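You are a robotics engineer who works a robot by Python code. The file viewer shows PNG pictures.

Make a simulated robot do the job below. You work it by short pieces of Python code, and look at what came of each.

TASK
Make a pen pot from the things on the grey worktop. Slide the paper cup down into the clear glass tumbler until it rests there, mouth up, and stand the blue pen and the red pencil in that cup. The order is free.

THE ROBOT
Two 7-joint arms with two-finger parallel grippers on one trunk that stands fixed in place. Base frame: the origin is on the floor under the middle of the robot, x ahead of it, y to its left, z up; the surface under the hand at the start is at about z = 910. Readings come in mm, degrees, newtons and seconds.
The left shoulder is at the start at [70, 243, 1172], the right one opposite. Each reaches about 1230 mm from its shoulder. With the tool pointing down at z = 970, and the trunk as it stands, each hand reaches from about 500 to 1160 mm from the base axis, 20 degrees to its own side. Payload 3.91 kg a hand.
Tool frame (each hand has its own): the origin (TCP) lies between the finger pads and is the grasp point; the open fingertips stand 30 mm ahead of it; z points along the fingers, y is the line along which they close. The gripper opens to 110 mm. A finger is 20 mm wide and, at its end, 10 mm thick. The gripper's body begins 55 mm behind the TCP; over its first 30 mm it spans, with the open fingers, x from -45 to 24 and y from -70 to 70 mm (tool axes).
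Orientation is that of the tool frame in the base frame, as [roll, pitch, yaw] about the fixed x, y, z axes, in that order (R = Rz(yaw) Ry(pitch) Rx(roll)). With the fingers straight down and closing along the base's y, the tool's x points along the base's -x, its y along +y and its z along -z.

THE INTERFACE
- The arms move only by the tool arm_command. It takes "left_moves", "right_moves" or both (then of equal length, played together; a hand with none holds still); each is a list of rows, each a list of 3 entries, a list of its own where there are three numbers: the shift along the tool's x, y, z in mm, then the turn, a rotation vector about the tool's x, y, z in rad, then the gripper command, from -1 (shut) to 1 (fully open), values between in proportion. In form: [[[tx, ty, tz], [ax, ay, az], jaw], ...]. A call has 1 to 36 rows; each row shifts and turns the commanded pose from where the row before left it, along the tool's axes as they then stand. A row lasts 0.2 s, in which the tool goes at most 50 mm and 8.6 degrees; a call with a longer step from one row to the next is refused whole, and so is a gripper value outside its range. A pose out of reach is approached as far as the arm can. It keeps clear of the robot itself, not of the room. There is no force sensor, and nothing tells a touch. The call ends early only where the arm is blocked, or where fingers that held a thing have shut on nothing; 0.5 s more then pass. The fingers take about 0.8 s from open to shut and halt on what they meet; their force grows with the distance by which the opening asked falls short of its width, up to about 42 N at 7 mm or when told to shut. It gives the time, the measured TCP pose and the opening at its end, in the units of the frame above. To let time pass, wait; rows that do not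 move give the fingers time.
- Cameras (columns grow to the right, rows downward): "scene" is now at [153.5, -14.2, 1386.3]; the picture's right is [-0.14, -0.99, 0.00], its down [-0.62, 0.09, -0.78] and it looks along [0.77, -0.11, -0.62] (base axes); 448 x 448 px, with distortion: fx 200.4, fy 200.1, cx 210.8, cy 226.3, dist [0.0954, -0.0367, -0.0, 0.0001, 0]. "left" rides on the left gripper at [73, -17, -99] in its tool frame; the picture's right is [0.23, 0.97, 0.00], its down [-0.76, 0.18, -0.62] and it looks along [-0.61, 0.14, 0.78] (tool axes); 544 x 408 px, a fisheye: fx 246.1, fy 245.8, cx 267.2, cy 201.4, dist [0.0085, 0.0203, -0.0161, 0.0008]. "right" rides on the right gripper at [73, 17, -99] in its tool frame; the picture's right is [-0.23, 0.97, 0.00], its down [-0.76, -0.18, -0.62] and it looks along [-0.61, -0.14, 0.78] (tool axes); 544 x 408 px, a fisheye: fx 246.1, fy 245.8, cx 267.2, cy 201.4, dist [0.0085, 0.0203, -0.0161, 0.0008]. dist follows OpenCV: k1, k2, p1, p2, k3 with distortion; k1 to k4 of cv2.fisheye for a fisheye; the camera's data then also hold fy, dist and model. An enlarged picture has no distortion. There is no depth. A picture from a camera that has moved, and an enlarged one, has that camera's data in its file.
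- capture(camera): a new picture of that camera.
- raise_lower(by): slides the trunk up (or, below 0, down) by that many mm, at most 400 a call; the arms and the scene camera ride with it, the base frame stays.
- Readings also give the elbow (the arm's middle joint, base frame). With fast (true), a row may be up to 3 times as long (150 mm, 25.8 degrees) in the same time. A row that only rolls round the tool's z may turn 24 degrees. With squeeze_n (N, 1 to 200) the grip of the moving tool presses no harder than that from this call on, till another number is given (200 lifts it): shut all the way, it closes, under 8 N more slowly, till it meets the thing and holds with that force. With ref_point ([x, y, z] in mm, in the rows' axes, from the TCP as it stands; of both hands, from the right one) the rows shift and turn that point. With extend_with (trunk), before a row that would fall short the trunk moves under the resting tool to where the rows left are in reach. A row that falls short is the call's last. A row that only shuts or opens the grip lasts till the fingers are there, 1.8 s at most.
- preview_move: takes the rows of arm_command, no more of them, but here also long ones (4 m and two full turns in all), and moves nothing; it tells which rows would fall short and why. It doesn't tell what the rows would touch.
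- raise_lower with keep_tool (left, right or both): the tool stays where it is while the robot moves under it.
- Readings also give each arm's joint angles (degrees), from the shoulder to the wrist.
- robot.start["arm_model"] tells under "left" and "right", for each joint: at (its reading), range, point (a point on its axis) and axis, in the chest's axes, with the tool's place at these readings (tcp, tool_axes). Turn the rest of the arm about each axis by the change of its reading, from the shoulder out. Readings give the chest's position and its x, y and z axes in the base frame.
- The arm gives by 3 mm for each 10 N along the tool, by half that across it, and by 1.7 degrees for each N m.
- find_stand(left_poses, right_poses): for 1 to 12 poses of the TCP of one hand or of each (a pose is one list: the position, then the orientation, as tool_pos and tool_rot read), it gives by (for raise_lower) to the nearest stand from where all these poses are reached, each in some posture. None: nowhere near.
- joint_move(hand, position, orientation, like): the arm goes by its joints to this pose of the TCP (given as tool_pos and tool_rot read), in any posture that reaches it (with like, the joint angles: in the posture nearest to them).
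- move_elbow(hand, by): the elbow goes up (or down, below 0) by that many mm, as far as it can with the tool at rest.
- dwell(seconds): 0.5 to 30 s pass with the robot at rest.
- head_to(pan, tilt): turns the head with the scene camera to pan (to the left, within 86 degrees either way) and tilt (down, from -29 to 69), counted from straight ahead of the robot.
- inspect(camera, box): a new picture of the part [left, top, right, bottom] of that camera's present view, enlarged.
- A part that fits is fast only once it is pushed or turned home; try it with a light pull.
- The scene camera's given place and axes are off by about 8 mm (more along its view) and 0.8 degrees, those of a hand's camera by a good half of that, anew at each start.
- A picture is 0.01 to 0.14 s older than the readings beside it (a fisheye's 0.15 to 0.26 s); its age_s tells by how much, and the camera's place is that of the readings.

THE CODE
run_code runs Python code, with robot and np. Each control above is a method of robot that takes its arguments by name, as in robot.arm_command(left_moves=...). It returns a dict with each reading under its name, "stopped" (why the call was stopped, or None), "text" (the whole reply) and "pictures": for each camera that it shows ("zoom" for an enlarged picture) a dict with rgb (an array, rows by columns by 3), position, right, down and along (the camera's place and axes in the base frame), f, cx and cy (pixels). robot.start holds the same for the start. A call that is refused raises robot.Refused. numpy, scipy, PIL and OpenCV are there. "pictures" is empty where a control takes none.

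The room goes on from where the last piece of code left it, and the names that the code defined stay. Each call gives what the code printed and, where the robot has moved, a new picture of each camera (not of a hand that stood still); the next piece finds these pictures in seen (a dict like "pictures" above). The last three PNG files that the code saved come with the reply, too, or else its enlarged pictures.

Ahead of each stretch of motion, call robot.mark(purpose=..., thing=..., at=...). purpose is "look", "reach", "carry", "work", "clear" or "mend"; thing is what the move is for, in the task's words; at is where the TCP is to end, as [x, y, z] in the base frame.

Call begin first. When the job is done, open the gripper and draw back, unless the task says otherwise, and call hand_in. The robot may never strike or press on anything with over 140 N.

Request:
begin()

```text
The code runs in /workdir/runs/start0.
t: 0.0
left_tool_pos: [595.0, 237.2, 1240.3]
left_tool_rot: [-179.9, -0.1, 180.0]
left_width: 110.1
left_joint angles: [105.1, 55.5, -75.7, 120.9, 111.6, -107.8, 69.8]
left_elbow: [393.2, 668.5, 1267.9]
right_tool_pos: [603.4, -388.3, 1242.8]
right_tool_rot: [180.0, 0.0, -180.0]
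right_width: 110.1
right_joint angles: [-15.7, 124.3, 29.8, 117.4, -56.3, 83.6, -140.7]
right_elbow: [186.5, -677.3, 1470.1]
trunk travel left (down, up): [-617.0, 323.0]
chest position: [8.2, -1.0, 1170.8]
chest axes: [[1.0, -0.0002, -0.0073], [0.0002, 1.0, 0.0005], [0.0073, -0.0005, 1.0]]
head pan, tilt: [-8.2, 38.2]
at 0 s; pictures: scene, right, left
```

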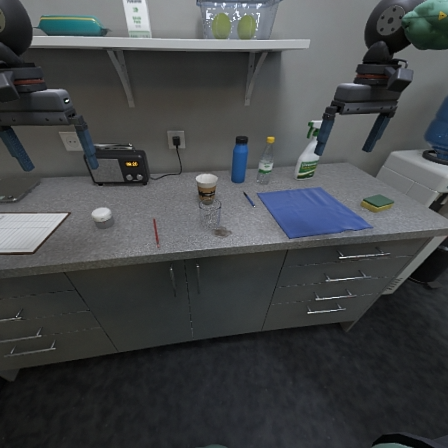

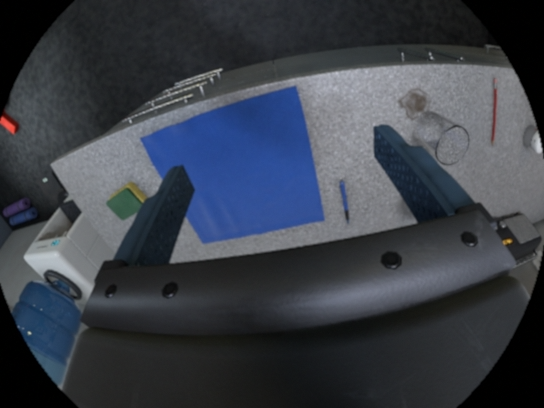

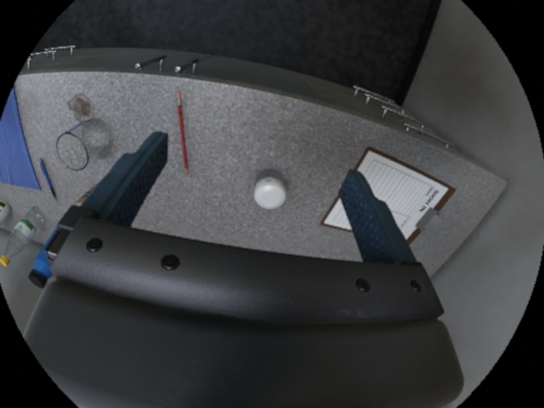

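```python
from PIL import Image
import cv2, json
S=robot.start
print(S.keys())
for k,p in S['pictures'].items():
    print(k,{a:(b if a!='rgb' else b.shape) for a,b in p.items()})
print(S['arm_model'])
z1=robot.inspect(camera='scene',box=[170,165,250,245])
z2=robot.inspect(camera='scene',box=[130,130,290,290])
print({a:(b if a!='rgb' else b.shape) for a,b in z1['pictures']['zoom'].items()})
print(z1['text'])
```

```text
dict_keys(['stopped', 'text', 't', 'left_tool_pos', 'left_tool_rot', 'left_width', 'left_joint angles', 'left_elbow', 'right_tool_pos', 'right_tool_rot', 'right_width', 'right_joint angles', 'right_elbow', 'trunk travel left (down, up)', 'chest position', 'chest axes', 'head pan, tilt', 'pictures', 'arm_model'])
scene {'position': array([ 153.5,  -14.2, 1386.3]), 'right': array([-1.421e-01, -9.899e-01,  5.000e-04]), 'down': array([-0.6178,  0.0883, -0.7813]), 'along': array([ 0.7734, -0.1113, -0.6241]), 'f': 200.4, 'cx': 210.8, 'cy': 226.3, 'fy': 200.1, 'dist': array([ 0.0954, -0.0367, -0.    ,  0.0001,  0.    ]), 'model': 'radial', 'age_s': 0.03, 'rgb': (448, 448, 3)}
right {'position': array([ 530.6, -371.9, 1341.1]), 'right': array([2.278e-01, 9.737e-01, 1.000e-04]), 'down': array([ 0.7614, -0.1782,  0.6232]), 'along': array([ 0.6068, -0.1419, -0.7821]), 'f': 246.1, 'cx': 267.2, 'cy': 201.4, 'fy': 245.8, 'dist': array([ 0.0085,  0.0203, -0.0161,  0.0008]), 'model': 'fisheye', 'age_s': 0.212, 'rgb': (408, 544, 3)}
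left {'position': array([ 522.8,  220.1, 1337.9]), 'right': array([-0.2251,  0.9743,  0.0018]), 'down': array([0.7632, 0.1752, 0.622 ]), 'along': array([ 0.6057,  0.1414, -0.783 ]), 'f': 246.1, 'cx': 267.2, 'cy': 201.4, 'fy': 245.8, 'dist': array([ 0.0085,  0.0203, -0.0161,  0.0008]), 'model': 'fisheye', 'age_s': 0.177, 'rgb': (408, 544, 3)}
{'left': {'at': [105.06, 55.55, -75.66, 120.9, 111.57, -107.81, 69.83], 'range': [[-66.0, 170.0], [-23.0, 147.0], [-147.0, 147.0], [2.0, 144.0], [-164.0, 164.0], [-115.0, 115.0], [-172.0, 172.0]], 'point': [[61.5, 156.5, 1.1], [61.5, 243.1, 1.0], [149.9, 376.9, 25.5], [382.4, 668.8, 99.2], [465.0, 541.9, 162.2], [575.0, 238.5, 267.7], [575.7, 238.5, 212.7]], 'axis': [[0.0, -1.0, 0.0005], [-0.2668, 0.0005, 0.9638], [-0.5452, -0.8247, -0.1505], [0.4553, -0.1406, -0.8792], [-0.324, 0.8936, -0.3107], [-0.9386, -0.3448, -0.0127], [-0.0137, 0.0003, 0.9999]], 'slides': [False, False, False, False, False, False, False], 'tcp': [577.6, 238.5, 77.7], 'tool_axes': [[-0.9999, 0.0001, -0.0137], [0.0001, 1.0, -0.0003], [0.0137, -0.0003, -0.9999]]}, 'right': {'at': [-15.71, 124.26, 29.84, 117.36, -56.29, 83.6, -140.74], 'range': [[-66.0, 170.0], [-23.0, 147.0], [-147.0, 147.0], [2.0, 144.0], [-164.0, 164.0], [-115.0, 115.0], [-172.0, 172.0]], 'point': [[61.5, -155.2, 1.3], [61.5, -241.9, 1.3], [85.5, -375.9, 89.5], [176.8, -678.3, 301.4], [321.0, -600.3, 306.1], [582.8, -387.0, 271.9], [583.6, -387.0, 216.9]], 'axis': [[0.0, -1.0, 0.0005], [-0.9646, 0.0001, 0.2637], [0.1485, -0.8262, 0.5434], [-0.2908, 0.4887, 0.8225], [0.7712, 0.6286, -0.1008], [-0.6325, 0.7745, -0.0091], [0.014, -0.0003, -0.9999]], 'slides': [False, False, False, False, False, False, False], 'tcp': [585.5, -387.0, 81.9], 'tool_axes': [[-0.9999, 0.0004, -0.014], [0.0004, 1.0, -0.0003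], [0.014, -0.0003, -0.9999]]}}
{'position': array([ 153.5,  -14.2, 1386.3]), 'right': array([-1.421e-01, -9.899e-01,  5.000e-04]), 'down': array([-0.6178,  0.0883, -0.7813]), 'along': array([ 0.7734, -0.1113, -0.6241]), 'f': 1127.0, 'cx': 228.3, 'cy': 342.5, 'age_s': 0.03, 'rgb': (448, 448, 3)}
5.62 times; it has an f, cx and cy of its own
at 0 s; pictures: 002_zoom.png, 003_zoom.png
```

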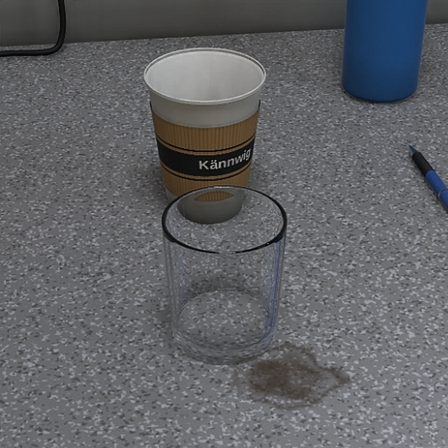

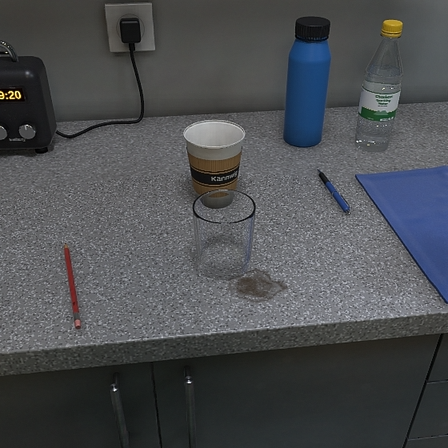

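```python
from scipy.spatial.transform import Rotation as Rot
from scipy.optimize import least_squares
np.set_printoptions(precision=2,suppress=True)
def ray(p,u,v):
    m=p.get('model')
    fx=p['f'];fy=p.get('fy',fx)
    K=np.array([[fx,0,p['cx']],[0,fy,p['cy']],[0,0,1.]])
    pt=np.array([[[u,v]]],float)
    if m=='fisheye': x,y=cv2.fisheye.undistortPoints(pt,K,np.array(p['dist'],float))[0,0]
    elif m=='radial': x,y=cv2.undistortPoints(pt,K,np.array(p['dist'],float))[0,0]
    else: x,y=(u-p['cx'])/fx,(v-p['cy'])/fy
    d=x*np.array(p['right'])+y*np.array(p['down'])+np.array(p['along'])
    return np.array(p['position'],float),d/np.linalg.norm(d)
def onz(p,u,v,z):
    o,d=ray(p,u,v);return o+d*(z-o[2])/d[2]
def proj(p,P):
    P=np.atleast_2d(np.array(P,float))-p['position']
    c=np.stack([P@p['right'],P@p['down'],P@p['along']],1)
    m=p.get('model');fx=p['f'];fy=p.get('fy',fx)
    K=np.array([[fx,0,p['cx']],[0,fy,p['cy']],[0,0,1.]])
    if m=='fisheye': return cv2.fisheye.projectPoints(c[None],np.zeros(3),np.zeros(3),K,np.array(p['dist'],float))[0][0]
    if m=='radial': return cv2.projectPoints(c,np.zeros(3),np.zeros(3),K,np.array(p['dist'],float))[0][:,0]
    return np.stack([fx*c[:,0]/c[:,2]+p['cx'],fy*c[:,1]/c[:,2]+p['cy']],1)
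def tri(obs):
    A=np.zeros((3,3));b=np.zeros(3);rs=[ray(*o) for o in obs]
    for o,d in rs:
        M=np.eye(3)-np.outer(d,d);A+=M;b+=M@o
    X=np.linalg.solve(A,b)
    return X,[float(np.linalg.norm(np.cross(X-o,d))) for o,d in rs]
def zoom(cam,box): return robot.inspect(camera=cam,box=box)['pictures']['zoom']
def save(p,name,s=2,pts=None,gain=1.0):
    im=cv2.resize(np.clip(p['rgb'].astype(float)*gain,0,255).astype(np.uint8),None,fx=s,fy=s,interpolation=cv2.INTER_CUBIC)
    if pts is not None:
        for q in proj(p,pts):
            if np.all(np.abs(q)<5000): cv2.circle(im,(int(round((q[0]+.5)*s-.5)),int(round((q[1]+.5)*s-.5))),1,(255,0,0),-1)
    Image.fromarray(im).save(name)
sg=z1['pictures']['zoom']
rg=zoom('right',[390,85,500,175]); lg=zoom('left',[35,90,145,180])
save(sg,'a.png');save(rg,'b.png');save(lg,'c.png')
for p in (rg,lg): print({a:(b if a!='rgb' else b.shape) for a,b in p.items()})
```

```text
{'position': array([ 530.6, -371.9, 1341.1]), 'right': array([0.23, 0.97, 0.  ]), 'down': array([ 0.76, -0.18,  0.62]), 'along': array([ 0.61, -0.14, -0.78]), 'f': 548.9, 'cx': -299.3, 'cy': 515.0, 'age_s': 0.212, 'rgb': (544, 544, 3)}
{'position': array([ 522.8,  220.1, 1337.9]), 'right': array([-0.23,  0.97,  0.  ]), 'down': array([0.76, 0.18, 0.62]), 'along': array([ 0.61,  0.14, -0.78]), 'f': 561.6, 'cx': 847.8, 'cy': 502.0, 'age_s': 0.177, 'rgb': (544, 544, 3)}
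at 0 s; pictures: a.png, b.png, c.png
```

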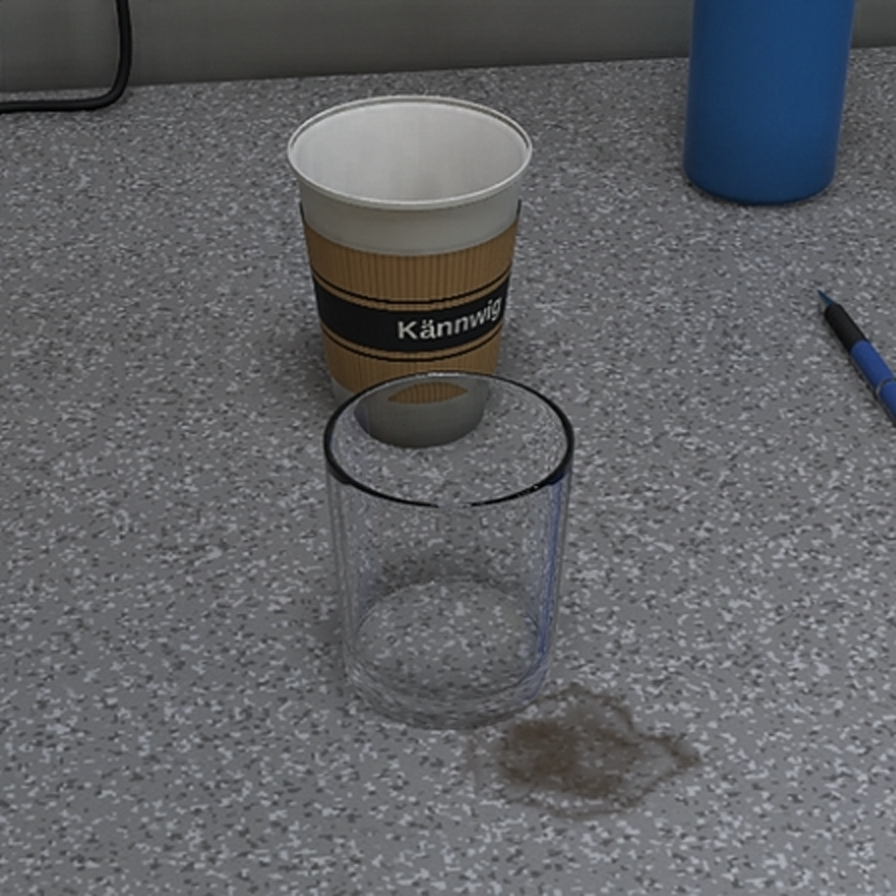

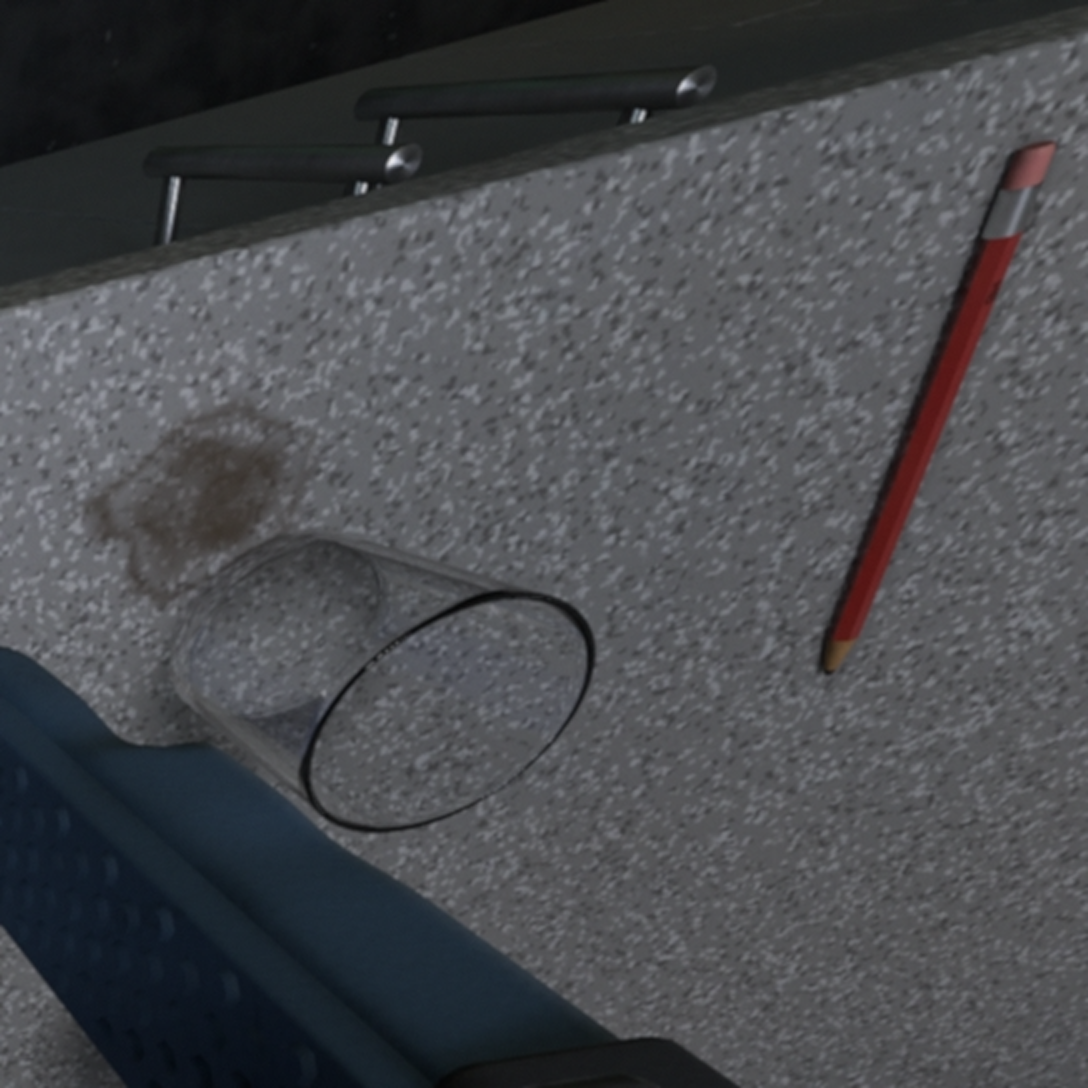

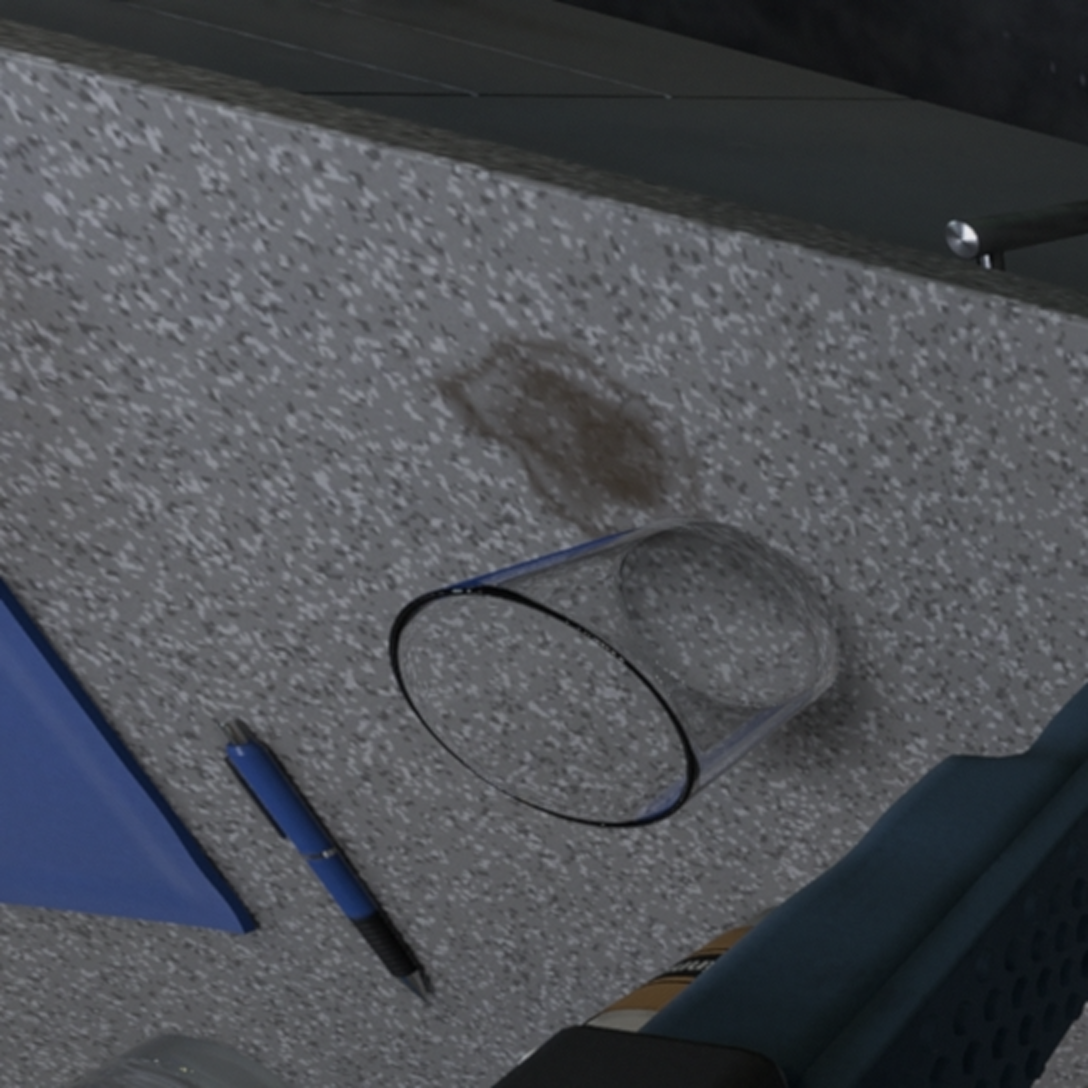

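```python
sp=zoom('scene',[118,195,194,271]); sn=zoom('scene',[212,162,288,238]); 
lp=zoom('left',[125,85,245,180]); rn=zoom('right',[295,160,390,240])
save(sp,'a.png');save(sn,'b.png');
Image.fromarray(np.hstack([cv2.resize(q['rgb'],None,fx=2,fy=2,interpolation=cv2.INTER_CUBIC)[:,300:800] for q in (lp,rn)])).save('c.png')
print(lp['rgb'].shape,rn['rgb'].shape)
```

```text
(544, 544, 3) (544, 544, 3)
at 0 s; pictures: a.png, b.png, c.png
```

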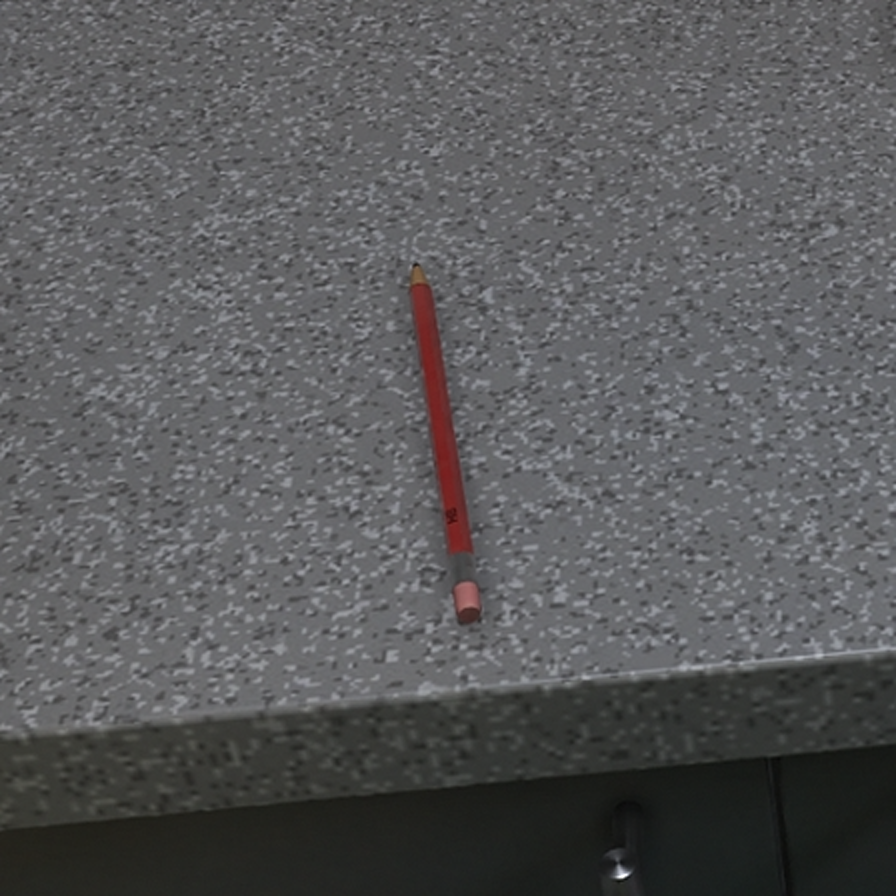

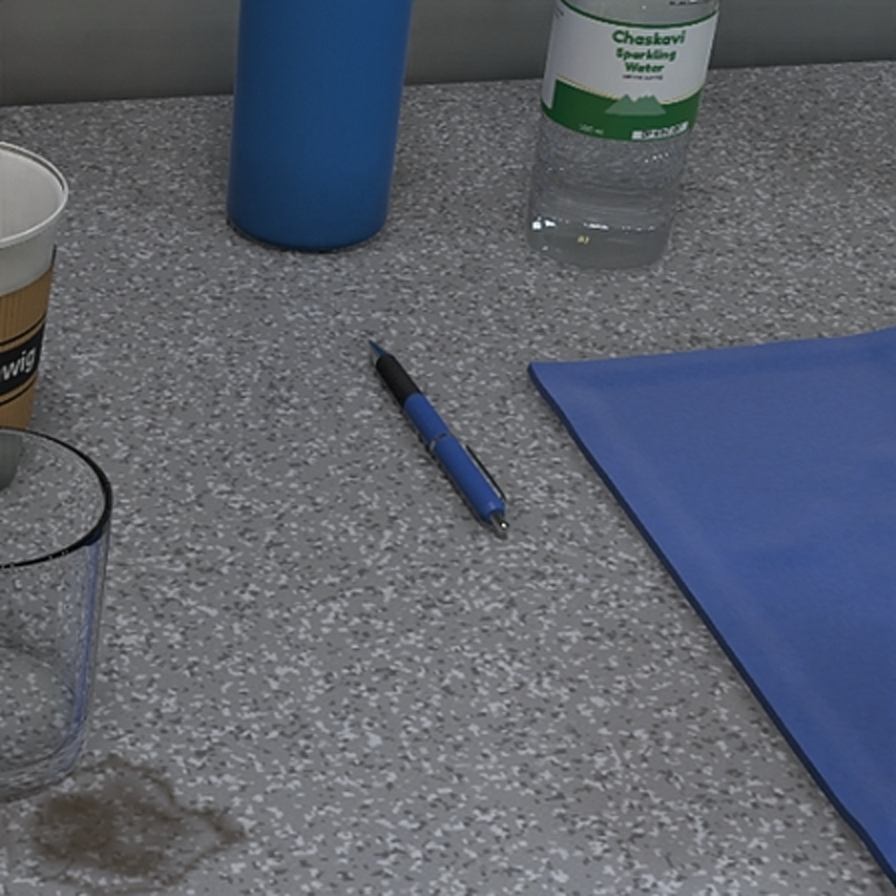

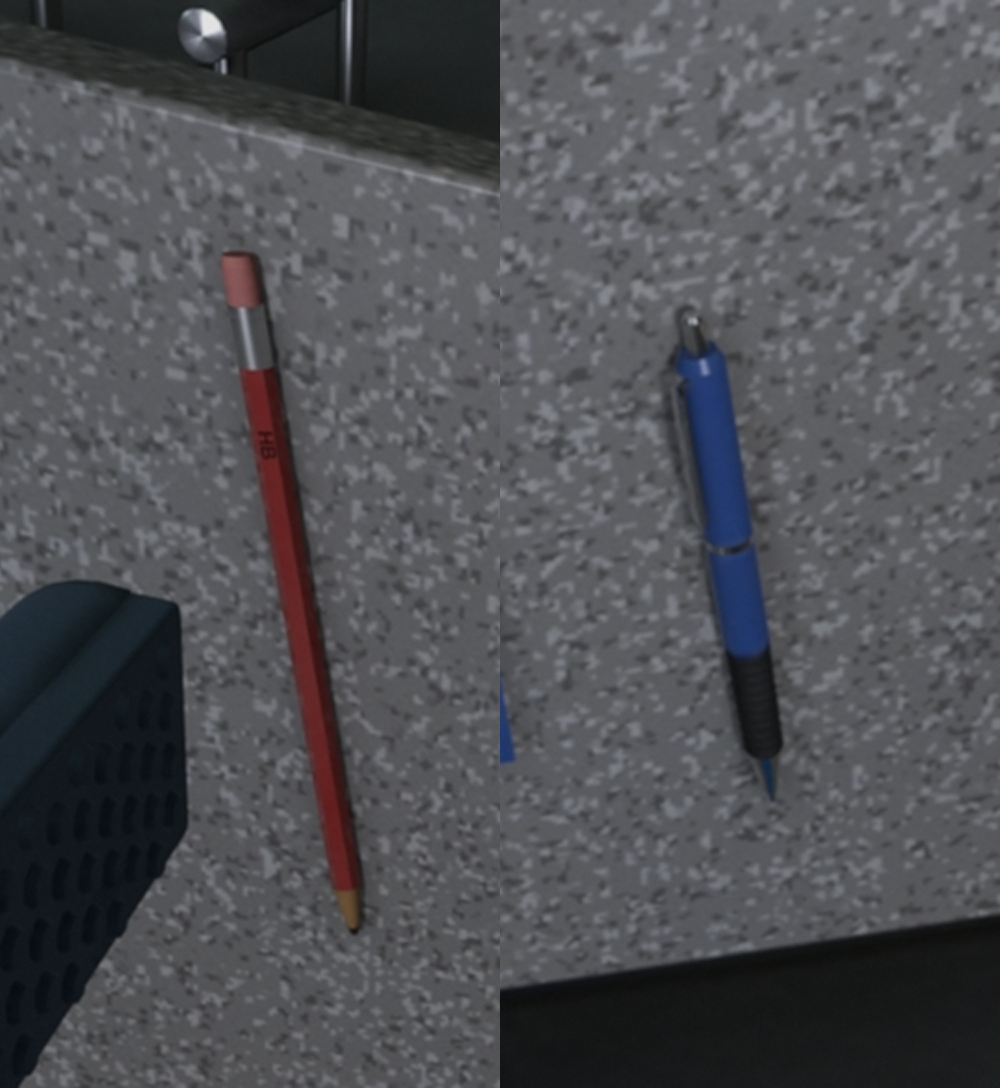

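```python
def h(p,U,V): return (p,U/2-.25,V/2-.25)
feat={'pencil_tip':[h(sp,416,264),h(rg,829,673),h(lp,654,932)],
'pencil_end':[h(sp,468,614),h(rg,1036,146),h(lp,538,256)],
'pen_tip':[h(sn,370,341),h(lg,429,1002),h(rn,573,799)],
'pen_end':[h(sn,504,527),h(lg,231,723),h(rn,488,309)],
'pen_ring':[h(sn,438,441),h(lg,320,855),h(rn,530,547)],
'stain':[h(sg,697,760),h(lg,440,384),h(rg,86,512)]}
for k,o in feat.items():
    X,r=tri(o);print(k,X,np.array(r),[onz(*q,914) for q in o])
glass=[h(sg,*q) for q in [(324,445),(575,438),(440,372),(440,508),(360,488),(540,490),(360,393),(530,389)]]
gr=[h(rg,*q) for q in [(301,775),(595,650),(380,832),(510,591),(400,637),(500,788),(570,720),(330,702)]]
gl=[h(lg,*q) for q in [(390,648),(697,772),(470,586),(615,827),(580,622),(660,697),(440,746),(540,809)]]
def circ(obs,z):
    P=np.array([onz(*o,z)[:2] for o in obs])
    r=least_squares(lambda x:np.linalg.norm(P-x[:2],axis=1)-x[2],[*P.mean(0),40]);return r.x,np.abs(r.fun).max()
for z in (990,1000,1010,1020): print(z,[circ(o,z) for o in (glass,gr,gl)])
cup=[h(sg,*q) for q in [(287,152),(533,148),(410,95),(410,209),(330,193),(490,192),(330,110),(490,108)]]
for z in (1000,1010,1020,1030): print(z,circ(cup,z))
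print('cup base front',onz(*h(sg,415,446),910),'glass base front',onz(*h(sg,445,728),910),onz(*h(sg,343,665),910),onz(*h(sg,553,665),910))
```

```text
pencil_tip [804.84 118.3  930.63] [4.98 2.42 3.62] [array([827.8 , 117.82, 914.  ]), array([814.63, 140.62, 914.  ]), array([817.84, 117.62, 914.  ])]
pencil_end [639.2   91.18 929.  ] [4.03 2.81 3.36] [array([654.06,  90.38, 914.  ]), array([641.17, 110.74, 914.  ]), array([645.75,  89.09, 914.  ])]
pen_tip [ 961.94 -276.26  930.53] [6.34 4.36 3.73] [array([ 985.79, -290.62,  914.  ]), array([ 985.25, -296.35,  914.  ]), array([ 978.3 , -268.67,  914.  ])]
pen_end [ 825.16 -288.71  929.52] [4.84 4.29 3.37] [array([ 844.52, -301.93,  914.  ]), array([ 841.68, -308.35,  914.  ]), array([ 834.21, -282.67,  914.  ])]
pen_ring [ 884.05 -282.87  931.11] [4.68 3.36 2.76] [array([ 905.93, -295.5 ,  914.  ]), array([ 903.68, -305.18,  914.  ]), array([ 898.63, -276.26,  914.  ])]
stain [ 680.3  -162.9   925.29] [4.06 2.06 2.76] [array([ 689.74, -169.54,  914.  ]), array([ 686.49, -172.38,  914.  ]), array([ 685.01, -154.05,  914.  ])]
990 [(array([ 773.36, -100.97,   41.2 ]), np.float64(0.7442222474549496)), (array([753.55, -66.77,  41.87]), np.float64(0.6763264140094449)), (array([ 758.37, -111.67,   42.26]), np.float64(1.331830440075258))]
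1000 [(array([757.71, -98.78,  40.16]), np.float64(0.7254429837656744)), (array([747.2 , -75.46,  40.68]), np.float64(0.6570633438502682)), (array([ 751.6 , -102.13,   41.05]), np.float64(1.2935484511608877))]
1010 [(array([742.07, -96.59,  39.12]), np.float64(0.7066637196856718)), (array([740.85, -84.16,  39.49]), np.float64(0.6378002732526014)), (array([744.83, -92.6 ,  39.83]), np.float64(1.2552664613056237))]
1020 [(array([726.43, -94.4 ,  38.08]), np.float64(0.6878844542034201)), (array([734.5 , -92.85,  38.29]), np.float64(0.6185372026944478)), (array([738.06, -83.06,  38.62]), np.float64(1.2169844707172217))]
1000 (array([ 967.75, -112.81,   49.03]), np.float64(2.242036464366066))
1010 (array([ 946.68, -110.26,   47.76]), np.float64(2.1839977264368216))
1020 (array([ 925.6 , -107.71,   46.49]), np.float64(2.125958988230799))
1030 (array([ 904.52, -105.15,   45.22]), np.float64(2.067920250131401))
cup base front [ 894.41 -104.16  910.  ] glass base front [722.01 -91.98 910.  ] [760.41 -62.05 910.  ] [ 750.23 -133.26  910.  ]
at 0 s; pictures: none, as the robot has not moved
```

```python
def pose_of(r,hand): return np.array(r[hand+'_tool_pos'],float),Rot.from_euler('xyz',r[hand+'_tool_rot'],degrees=True).as_matrix()
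def tiles(cam,boxes): return [zoom(cam,list(map(int,b))) for b in boxes]
views=[]
views.append(dict(cam='scene',full=S['pictures']['scene'],t=tiles('scene',[[x,y,x+76,y+76] for x in (90,150,210,270) for y in (160,195)])))
views.append(dict(cam='right',full=S['pictures']['right'],pose=pose_of(S,'right'),t=tiles('right',[[x,y,x+120,y+120] for x in (100,280,350,410) for y in (55,135)])))
views.append(dict(cam='left',full=S['pictures']['left'],pose=pose_of(S,'left'),t=tiles('left',[[x,y,x+120,y+120] for x in (20,90,160,240) for y in (60,135)])))
fr=[zoom('right',[135,140,225,230]),zoom('right',[345,100,435,190])]
fl=[zoom('left',[110,105,200,195]),zoom('left',[310,145,400,235])]
def cat(ps,name,s=1.5,gain=1.8): Image.fromarray(np.hstack([cv2.resize(np.clip(q['rgb']*float(gain),0,255).astype(np.uint8),None,fx=s,fy=s,interpolation=cv2.INTER_CUBIC) for q in ps])).save(name)
def drawp(p,pts,col=(255,0,0),r=1):
    q=dict(p);im=p['rgb'].copy()
    for a in proj(p,pts):
        if np.all(np.abs(a)<5000): cv2.circle(im,(int(round(a[0])),int(round(a[1]))),r,col,-1)
    q['rgb']=im;return q
def fingerpts(pose,w=110):
    P,R=pose
    L=[[x,s*w/2,z] for s in(-1,1) for x in(-10,10) for z in range(-30,31,5)]+[[0,s*w/2,30] for s in (-1,1)]
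    return P+np.array(L)@R.T
cat([drawp(p,fingerpts(pose_of(S,'right'))) for p in fr],'a.png');cat([drawp(p,fingerpts(pose_of(S,'left'))) for p in fl],'b.png')
cat([zoom('scene',[300,50,420,170]),zoom('scene',[0,60,120,180])],'c.png',2)
```

```text
at 0 s; pictures: a.png, b.png, c.png
```

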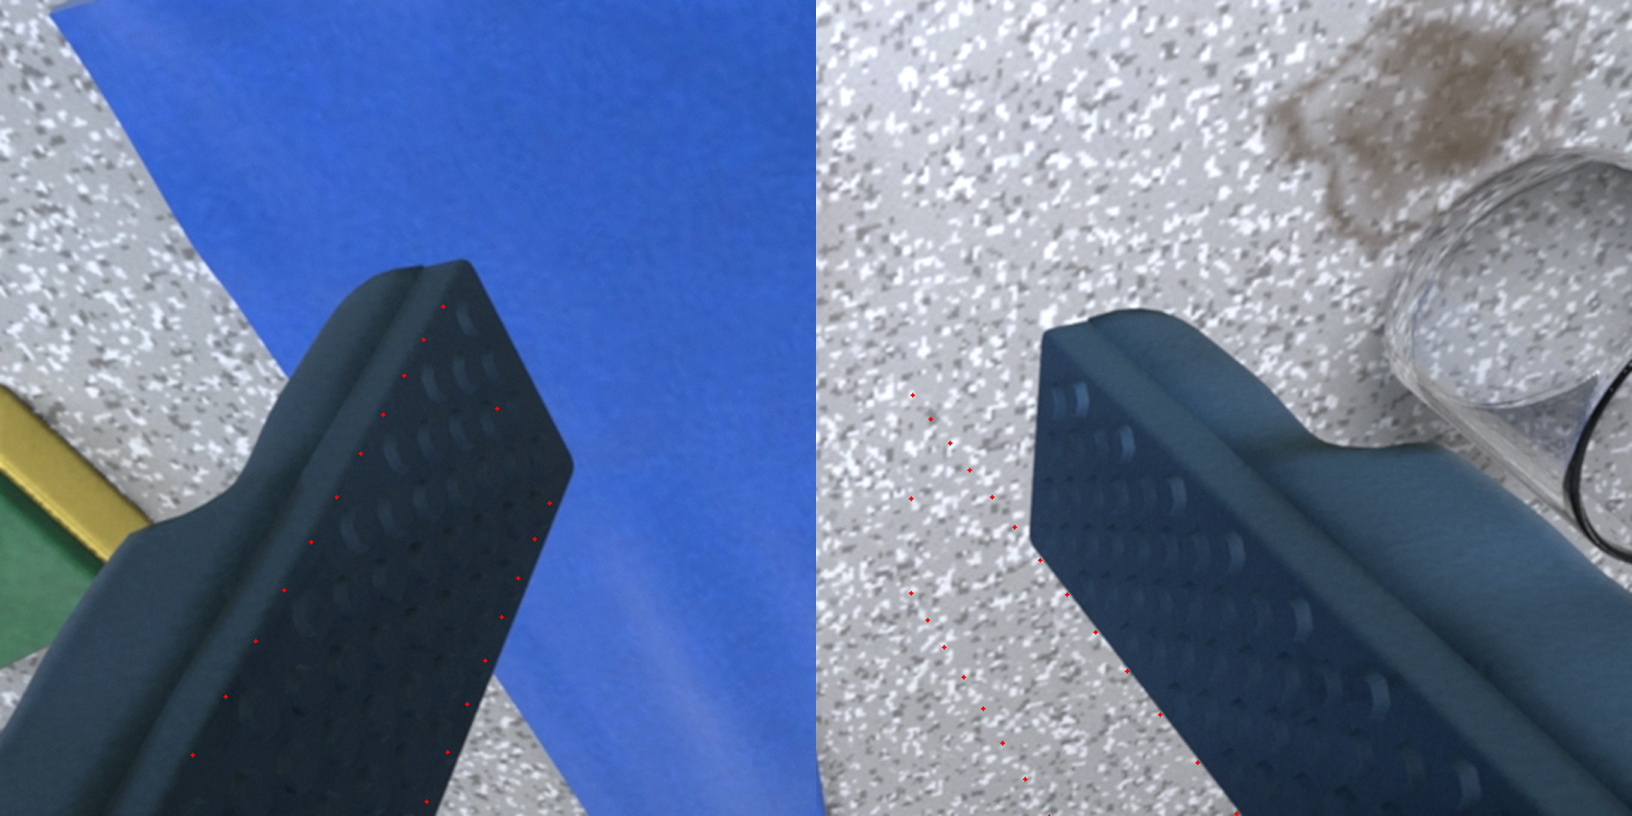

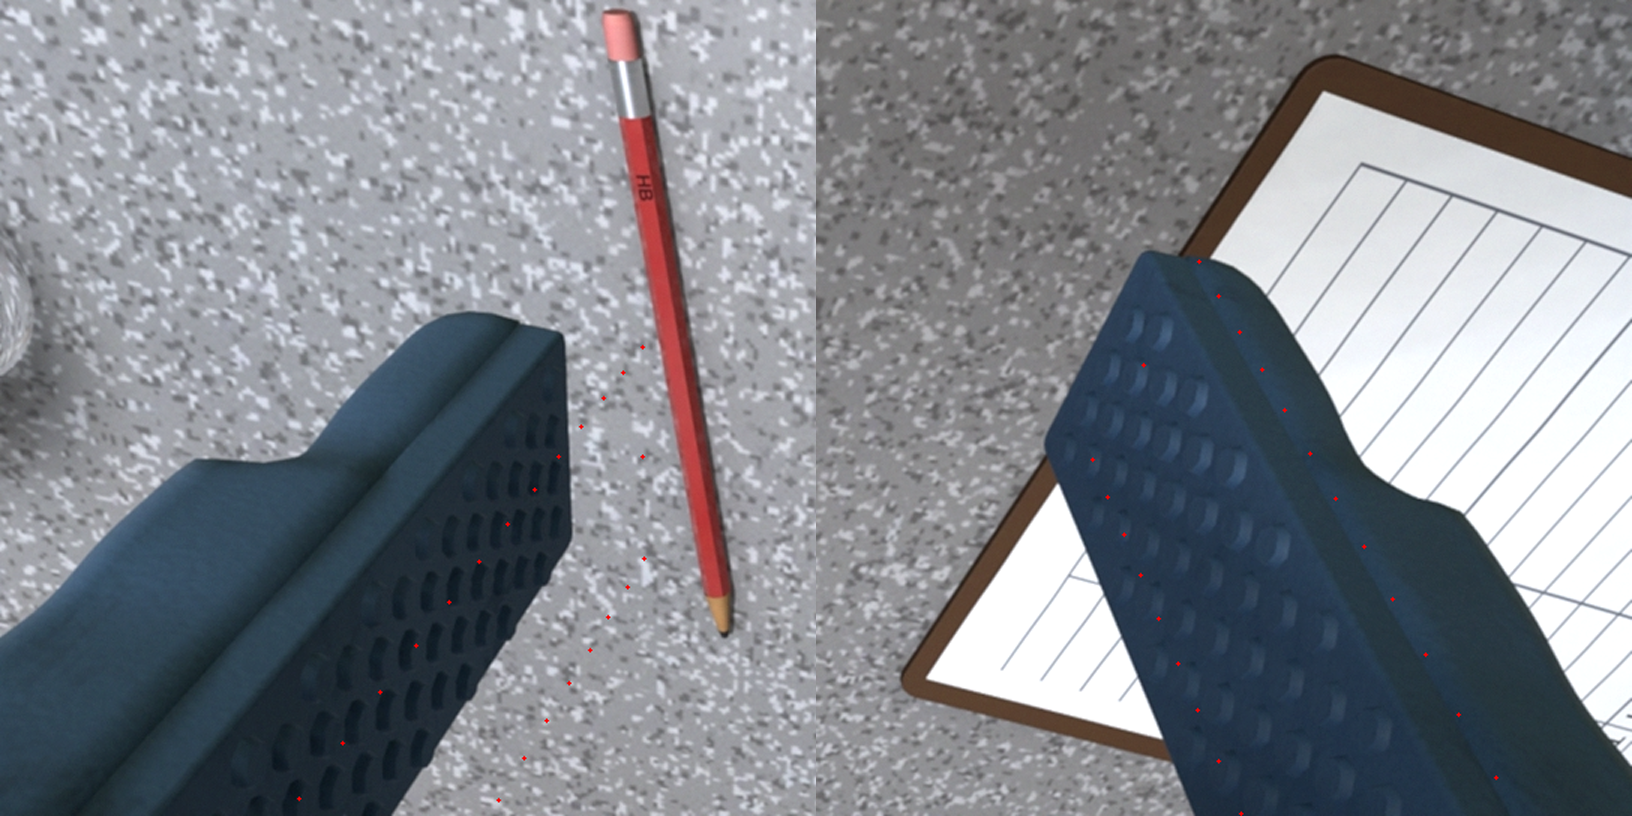

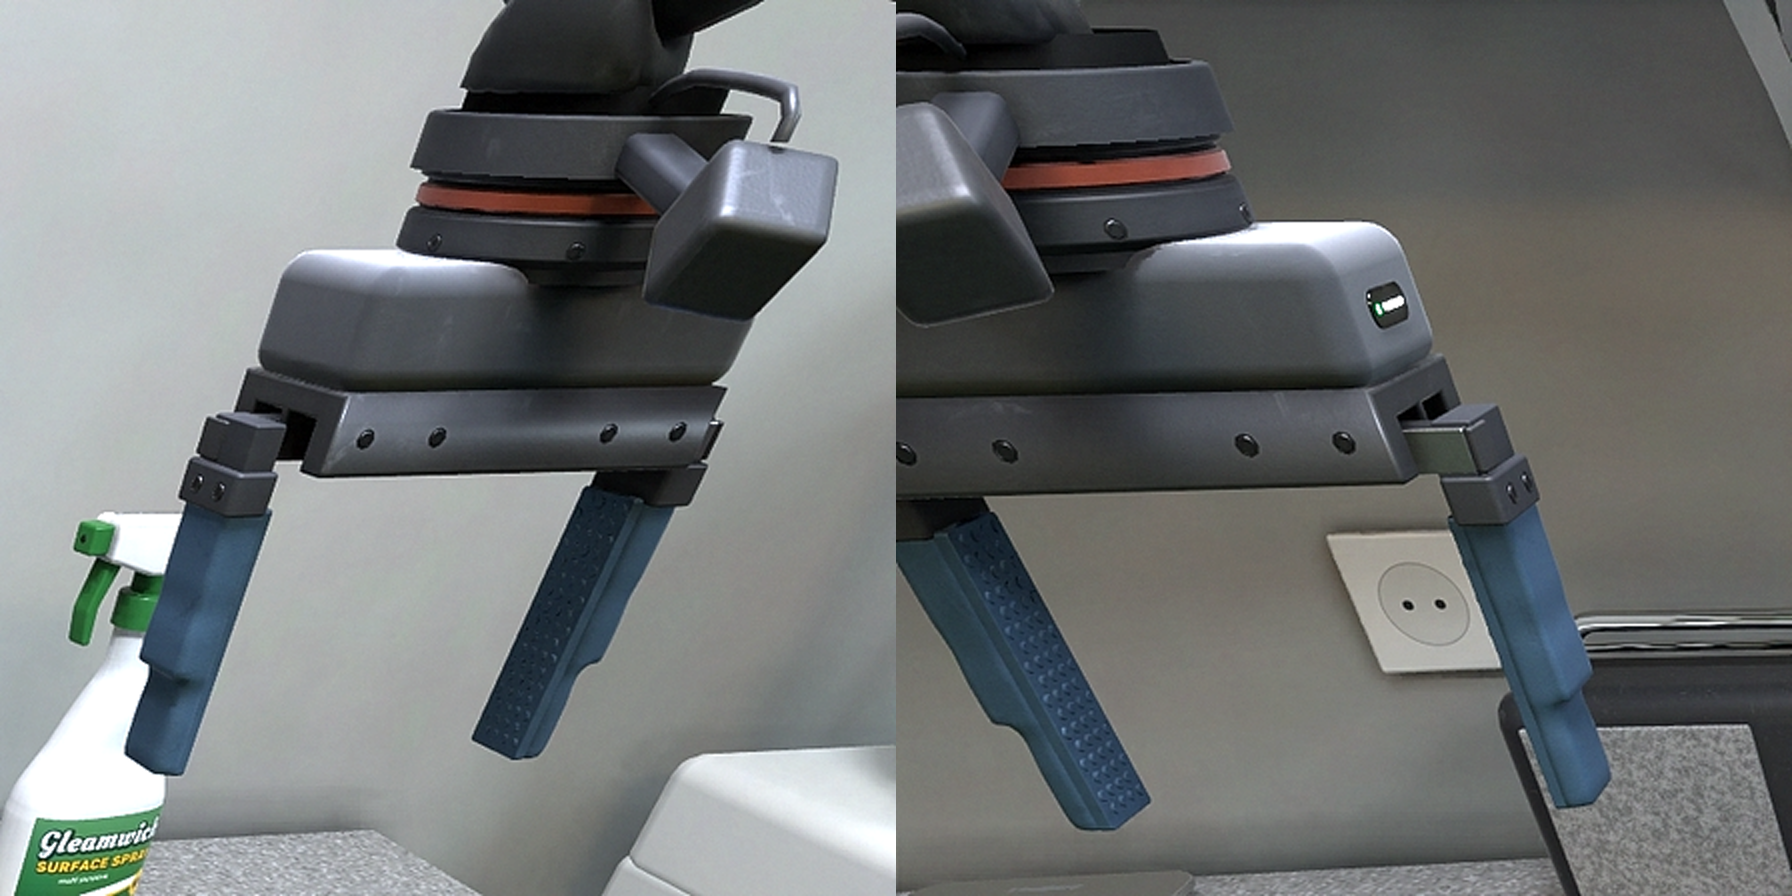

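```python
sfr=zoom('scene',[300,50,420,170]);sfl=zoom('scene',[0,60,120,180])
def hs(p,U,V,s): return (p,(U+.5)/s-.5,(V+.5)/s-.5)
def TP(pose,l): return pose[0]+pose[1]@np.array(l,float)
pr0=pose_of(S,'right');pl0=pose_of(S,'left')
# known points: (view index, obs, 3D point, sigma mm, own)
known=[(1,hs(fr[0],468,260,1.5),TP(pr0,[10,-55,30]),.5,1),(1,hs(fr[0],574,467,1.5),TP(pr0,[-10,-55,30]),.5,1),
(1,hs(fr[1],227,331,1.5),TP(pr0,[10,55,30]),.5,1),(1,hs(fr[1],214,539,1.5),TP(pr0,[-10,55,30]),.5,1),
(2,hs(fl[0],564,332,1.5),TP(pl0,[10,-55,30]),.5,1),(2,hs(fl[0],572,541,1.5),TP(pl0,[-10,-55,30]),.5,1),
(2,hs(fl[1],329,250,1.5),TP(pl0,[10,55,30]),.5,1),(2,hs(fl[1],228,444,1.5),TP(pl0,[-10,55,30]),.5,1),
(0,h(sfr,472,741),TP(pr0,[-10,-55,30]),1.5,0),(0,h(sfr,514,759),TP(pr0,[10,-55,30]),1.5,0),
(0,h(sfl,255,802),TP(pl0,[-10,55,30]),1.5,0),(0,h(sfl,221,829),TP(pl0,[10,55,30]),1.5,0)]
CI={'scene':0,'right':1,'left':2}
E=np.zeros((3,6));ZT=925.;VN=np.zeros((30,6))
def corr(p,e):
    q=dict(p);A=np.stack([p['right'],p['down'],p['along']],1)
    U,_,Vt=np.linalg.svd(A);A=U@Vt
    q['position']=p['position']+A@e[:3];B=A@Rot.from_rotvec(np.radians(e[3:])).as_matrix()
    q['right'],q['down'],q['along']=B.T;return q
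def C(p,cam,vi=None): return corr(p,E[CI[cam]]+(VN[vi] if vi is not None else 0))
X0,X1,Y0,Y1,RES=590,1150,-750,400,0.5
gx,gy=np.meshgrid(np.arange(X0,X1,RES),np.arange(Y0,Y1,RES),indexing='ij')
def ortho(vi):
    v=views[vi];G=np.stack([gx.ravel(),gy.ravel(),np.full(gx.size,ZT)],1)
    out=np.zeros(gx.shape,np.float32);best=np.full(gx.shape,9.)
    for t in v['t']:
        q=C(t,v['cam'],vi);uv=proj(q,G).reshape(*gx.shape,2).astype(np.float32);n=t['rgb'].shape[0]
        front=((G-q['position'])@q['along']).reshape(gx.shape)>0
        d=np.abs(uv/n-.5).max(2);m=(d<.495)&(d<best)&front
        im=cv2.remap(cv2.cvtColor(t['rgb'],cv2.COLOR_RGB2GRAY).astype(np.float32),uv[...,0],uv[...,1],cv2.INTER_LINEAR)
        out[m]=im[m];best[m]=d[m]
    return cv2.GaussianBlur(out,(0,0),1.2)-cv2.GaussianBlur(out,(0,0),8),best<1,out
def camdir(vi,P):
    q=C(views[vi]['t'][0],views[vi]['cam'],vi);d=P-q['position'];d=np.array([d@q['right'],d@q['down'],d@q['along']]);return d/np.linalg.norm(d)
def match(i,j,O,sr=40,th=.6):
    A,mA,rA=O[i];B,mB,_=O[j];w=28;M=[]
    for a in range(w+sr,A.shape[0]-w-sr,44):
        for b in range(w+sr,A.shape[1]-w-sr,44):
            if not(mA[a-w:a+w+1,b-w:b+w+1].all() and mB[a-w-10:a+w+10,b-w-10:b+w+10].all()):continue
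            T=A[a-w:a+w+1,b-w:b+w+1]
            sd=[T[u:u+19,v:v+19].std() for u in(0,19,38) for v in (0,19,38)]
            if min(sd)<2 or max(sd)>2.2*min(sd):continue
            r=cv2.matchTemplate(B[a-w-sr:a+w+sr+1,b-w-sr:b+w+sr+1],T,cv2.TM_CCOEFF_NORMED)
            u,v=np.unravel_index(r.argmax(),r.shape)
            if r[u,v]<th or u in(0,2*sr) or v in(0,2*sr):continue
            du=.5*(r[u-1,v]-r[u+1,v])/(r[u-1,v]-2*r[u,v]+r[u+1,v]);dv=.5*(r[u,v-1]-r[u,v+1])/(r[u,v-1]-2*r[u,v]+r[u,v+1])
            P=np.array([gx[a,b],gy[a,b],ZT]);Q=P+RES*np.array([u+du-sr,v+dv-sr,0])
            M.append((camdir(i,P),camdir(j,Q)))
    return np.array(M)
MT={}
def solve():
    global E,ZT,VN
    nv=len(views)
    def f(x,rep=False):
        e=x[:18].reshape(3,6);z=x[18];vn=x[19:].reshape(nv,6);R=[]
        R.append((e/np.array([[5,5,8,.6,.6,.6],[3,3,5,.4,.4,.4],[3,3,5,.4,.4,.4]])).ravel());R.append((vn/np.array([.4]*3+[.07]*3)).ravel())
        cs=[corr(v['t'][0],e[CI[v['cam']]]+vn[i]) for i,v in enumerate(views)]
        def hit(i,d):
            q=cs[i];D=d@np.stack([q['right'],q['down'],q['along']]);return (q['position']+D*((z-q['position'][2])/D[:,2:]))[:,:2]
        for (i,j),M in MT.items():
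            if len(M)>2:
                r=(hit(i,M[:,0])-hit(j,M[:,1]));R.append(r.ravel()/.4)
                if rep: print((i,j),len(M),'med res',np.median(np.linalg.norm(r,axis=1)).round(2))
        for vi,(p,u,v),P,s,own in known:
            o,d=ray(corr(p,e[CI[views[vi]['cam']]]+(0 if own else vn[vi])),u,v);r=(P-o)-d*((P-o)@d);R.append(r/s)
            if rep: print('known',vi,r)
        return np.concatenate(R)
    r=least_squares(f,np.r_[E.ravel(),ZT,VN[:nv].ravel()],loss='soft_l1',f_scale=2)
    f(r.x,True);E=r.x[:18].reshape(3,6);ZT=r.x[18];VN[:nv]=r.x[19:].reshape(nv,6)
    sd=np.sqrt(np.diag(np.linalg.inv(r.jac.T@r.jac)));print(E,ZT,'sd z',sd[18]);print(VN[:nv])
for it in range(2):
    O={i:ortho(i) for i in range(3)}
    for ij in [(0,1),(0,2),(1,2)]: MT[ij]=match(*ij,O)
    solve()
Image.fromarray(np.vstack([O[i][2][::-2,::-2] for i in range(3)]).astype(np.uint8)).save('a.png')
```

```text
(0, 1) 315 med res 0.18
(0, 2) 294 med res 0.15
(1, 2) 207 med res 0.15
known 1 [-0.39  0.16 -0.26]
known 1 [ 0.26  0.4  -0.05]
known 1 [-0.37 -0.56 -0.39]
known 1 [ 0.44 -0.72 -0.  ]
known 2 [-0.25  0.02 -0.13]
known 2 [0.41 0.12 0.22]
known 2 [-0.45  0.18 -0.12]
known 2 [ 0.26 -0.    0.17]
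known 0 [1.01 0.55 1.29]
known 0 [0.28 0.12 0.41]
known 0 [0.49 0.19 1.59]
known 0 [-0.41  1.21  1.05]
[[-3.78  3.12 -3.22 -0.17 -0.35 -0.46]
 [-5.75  2.59 10.35  0.03 -0.01 -0.01]
 [ 2.93  0.2   2.98 -0.19  0.68  0.28]] 908.7988353769271 sd z 0.7337008444278702
[[-0.02  0.02 -0.01 -0.   -0.   -0.01]
 [ 0.3   0.29 -0.31 -0.01  0.03  0.  ]
 [-0.15 -0.08  0.07  0.   -0.    0.01]]
(0, 1) 337 med res 0.15
(0, 2) 333 med res 0.14
(1, 2) 201 med res 0.14
known 1 [-0.38  0.17 -0.26]
known 1 [ 0.26  0.4  -0.05]
known 1 [-0.36 -0.61 -0.4 ]
known 1 [ 0.45 -0.77 -0.02]
known 2 [-0.24  0.02 -0.12]
known 2 [0.42 0.12 0.23]
known 2 [-0.45  0.21 -0.1 ]
known 2 [0.26 0.03 0.18]
known 0 [0.92 0.49 1.23]
known 0 [0.19 0.05 0.35]
known 0 [0.45 0.25 1.58]
known 0 [-0.46  1.27  1.03]
[[-3.91  2.96 -3.12 -0.17 -0.34 -0.46]
 [-5.7   2.6  10.27  0.03 -0.02 -0.02]
 [ 2.93  0.18  3.02 -0.19  0.67  0.28]] 908.9195025642788 sd z 0.7419781524585422
[[-0.02  0.02 -0.01 -0.   -0.   -0.01]
 [ 0.34  0.28 -0.34 -0.01  0.03  0.  ]
 [-0.19 -0.11  0.08  0.   -0.    0.01]]
at 0 s; pictures: a.png
```

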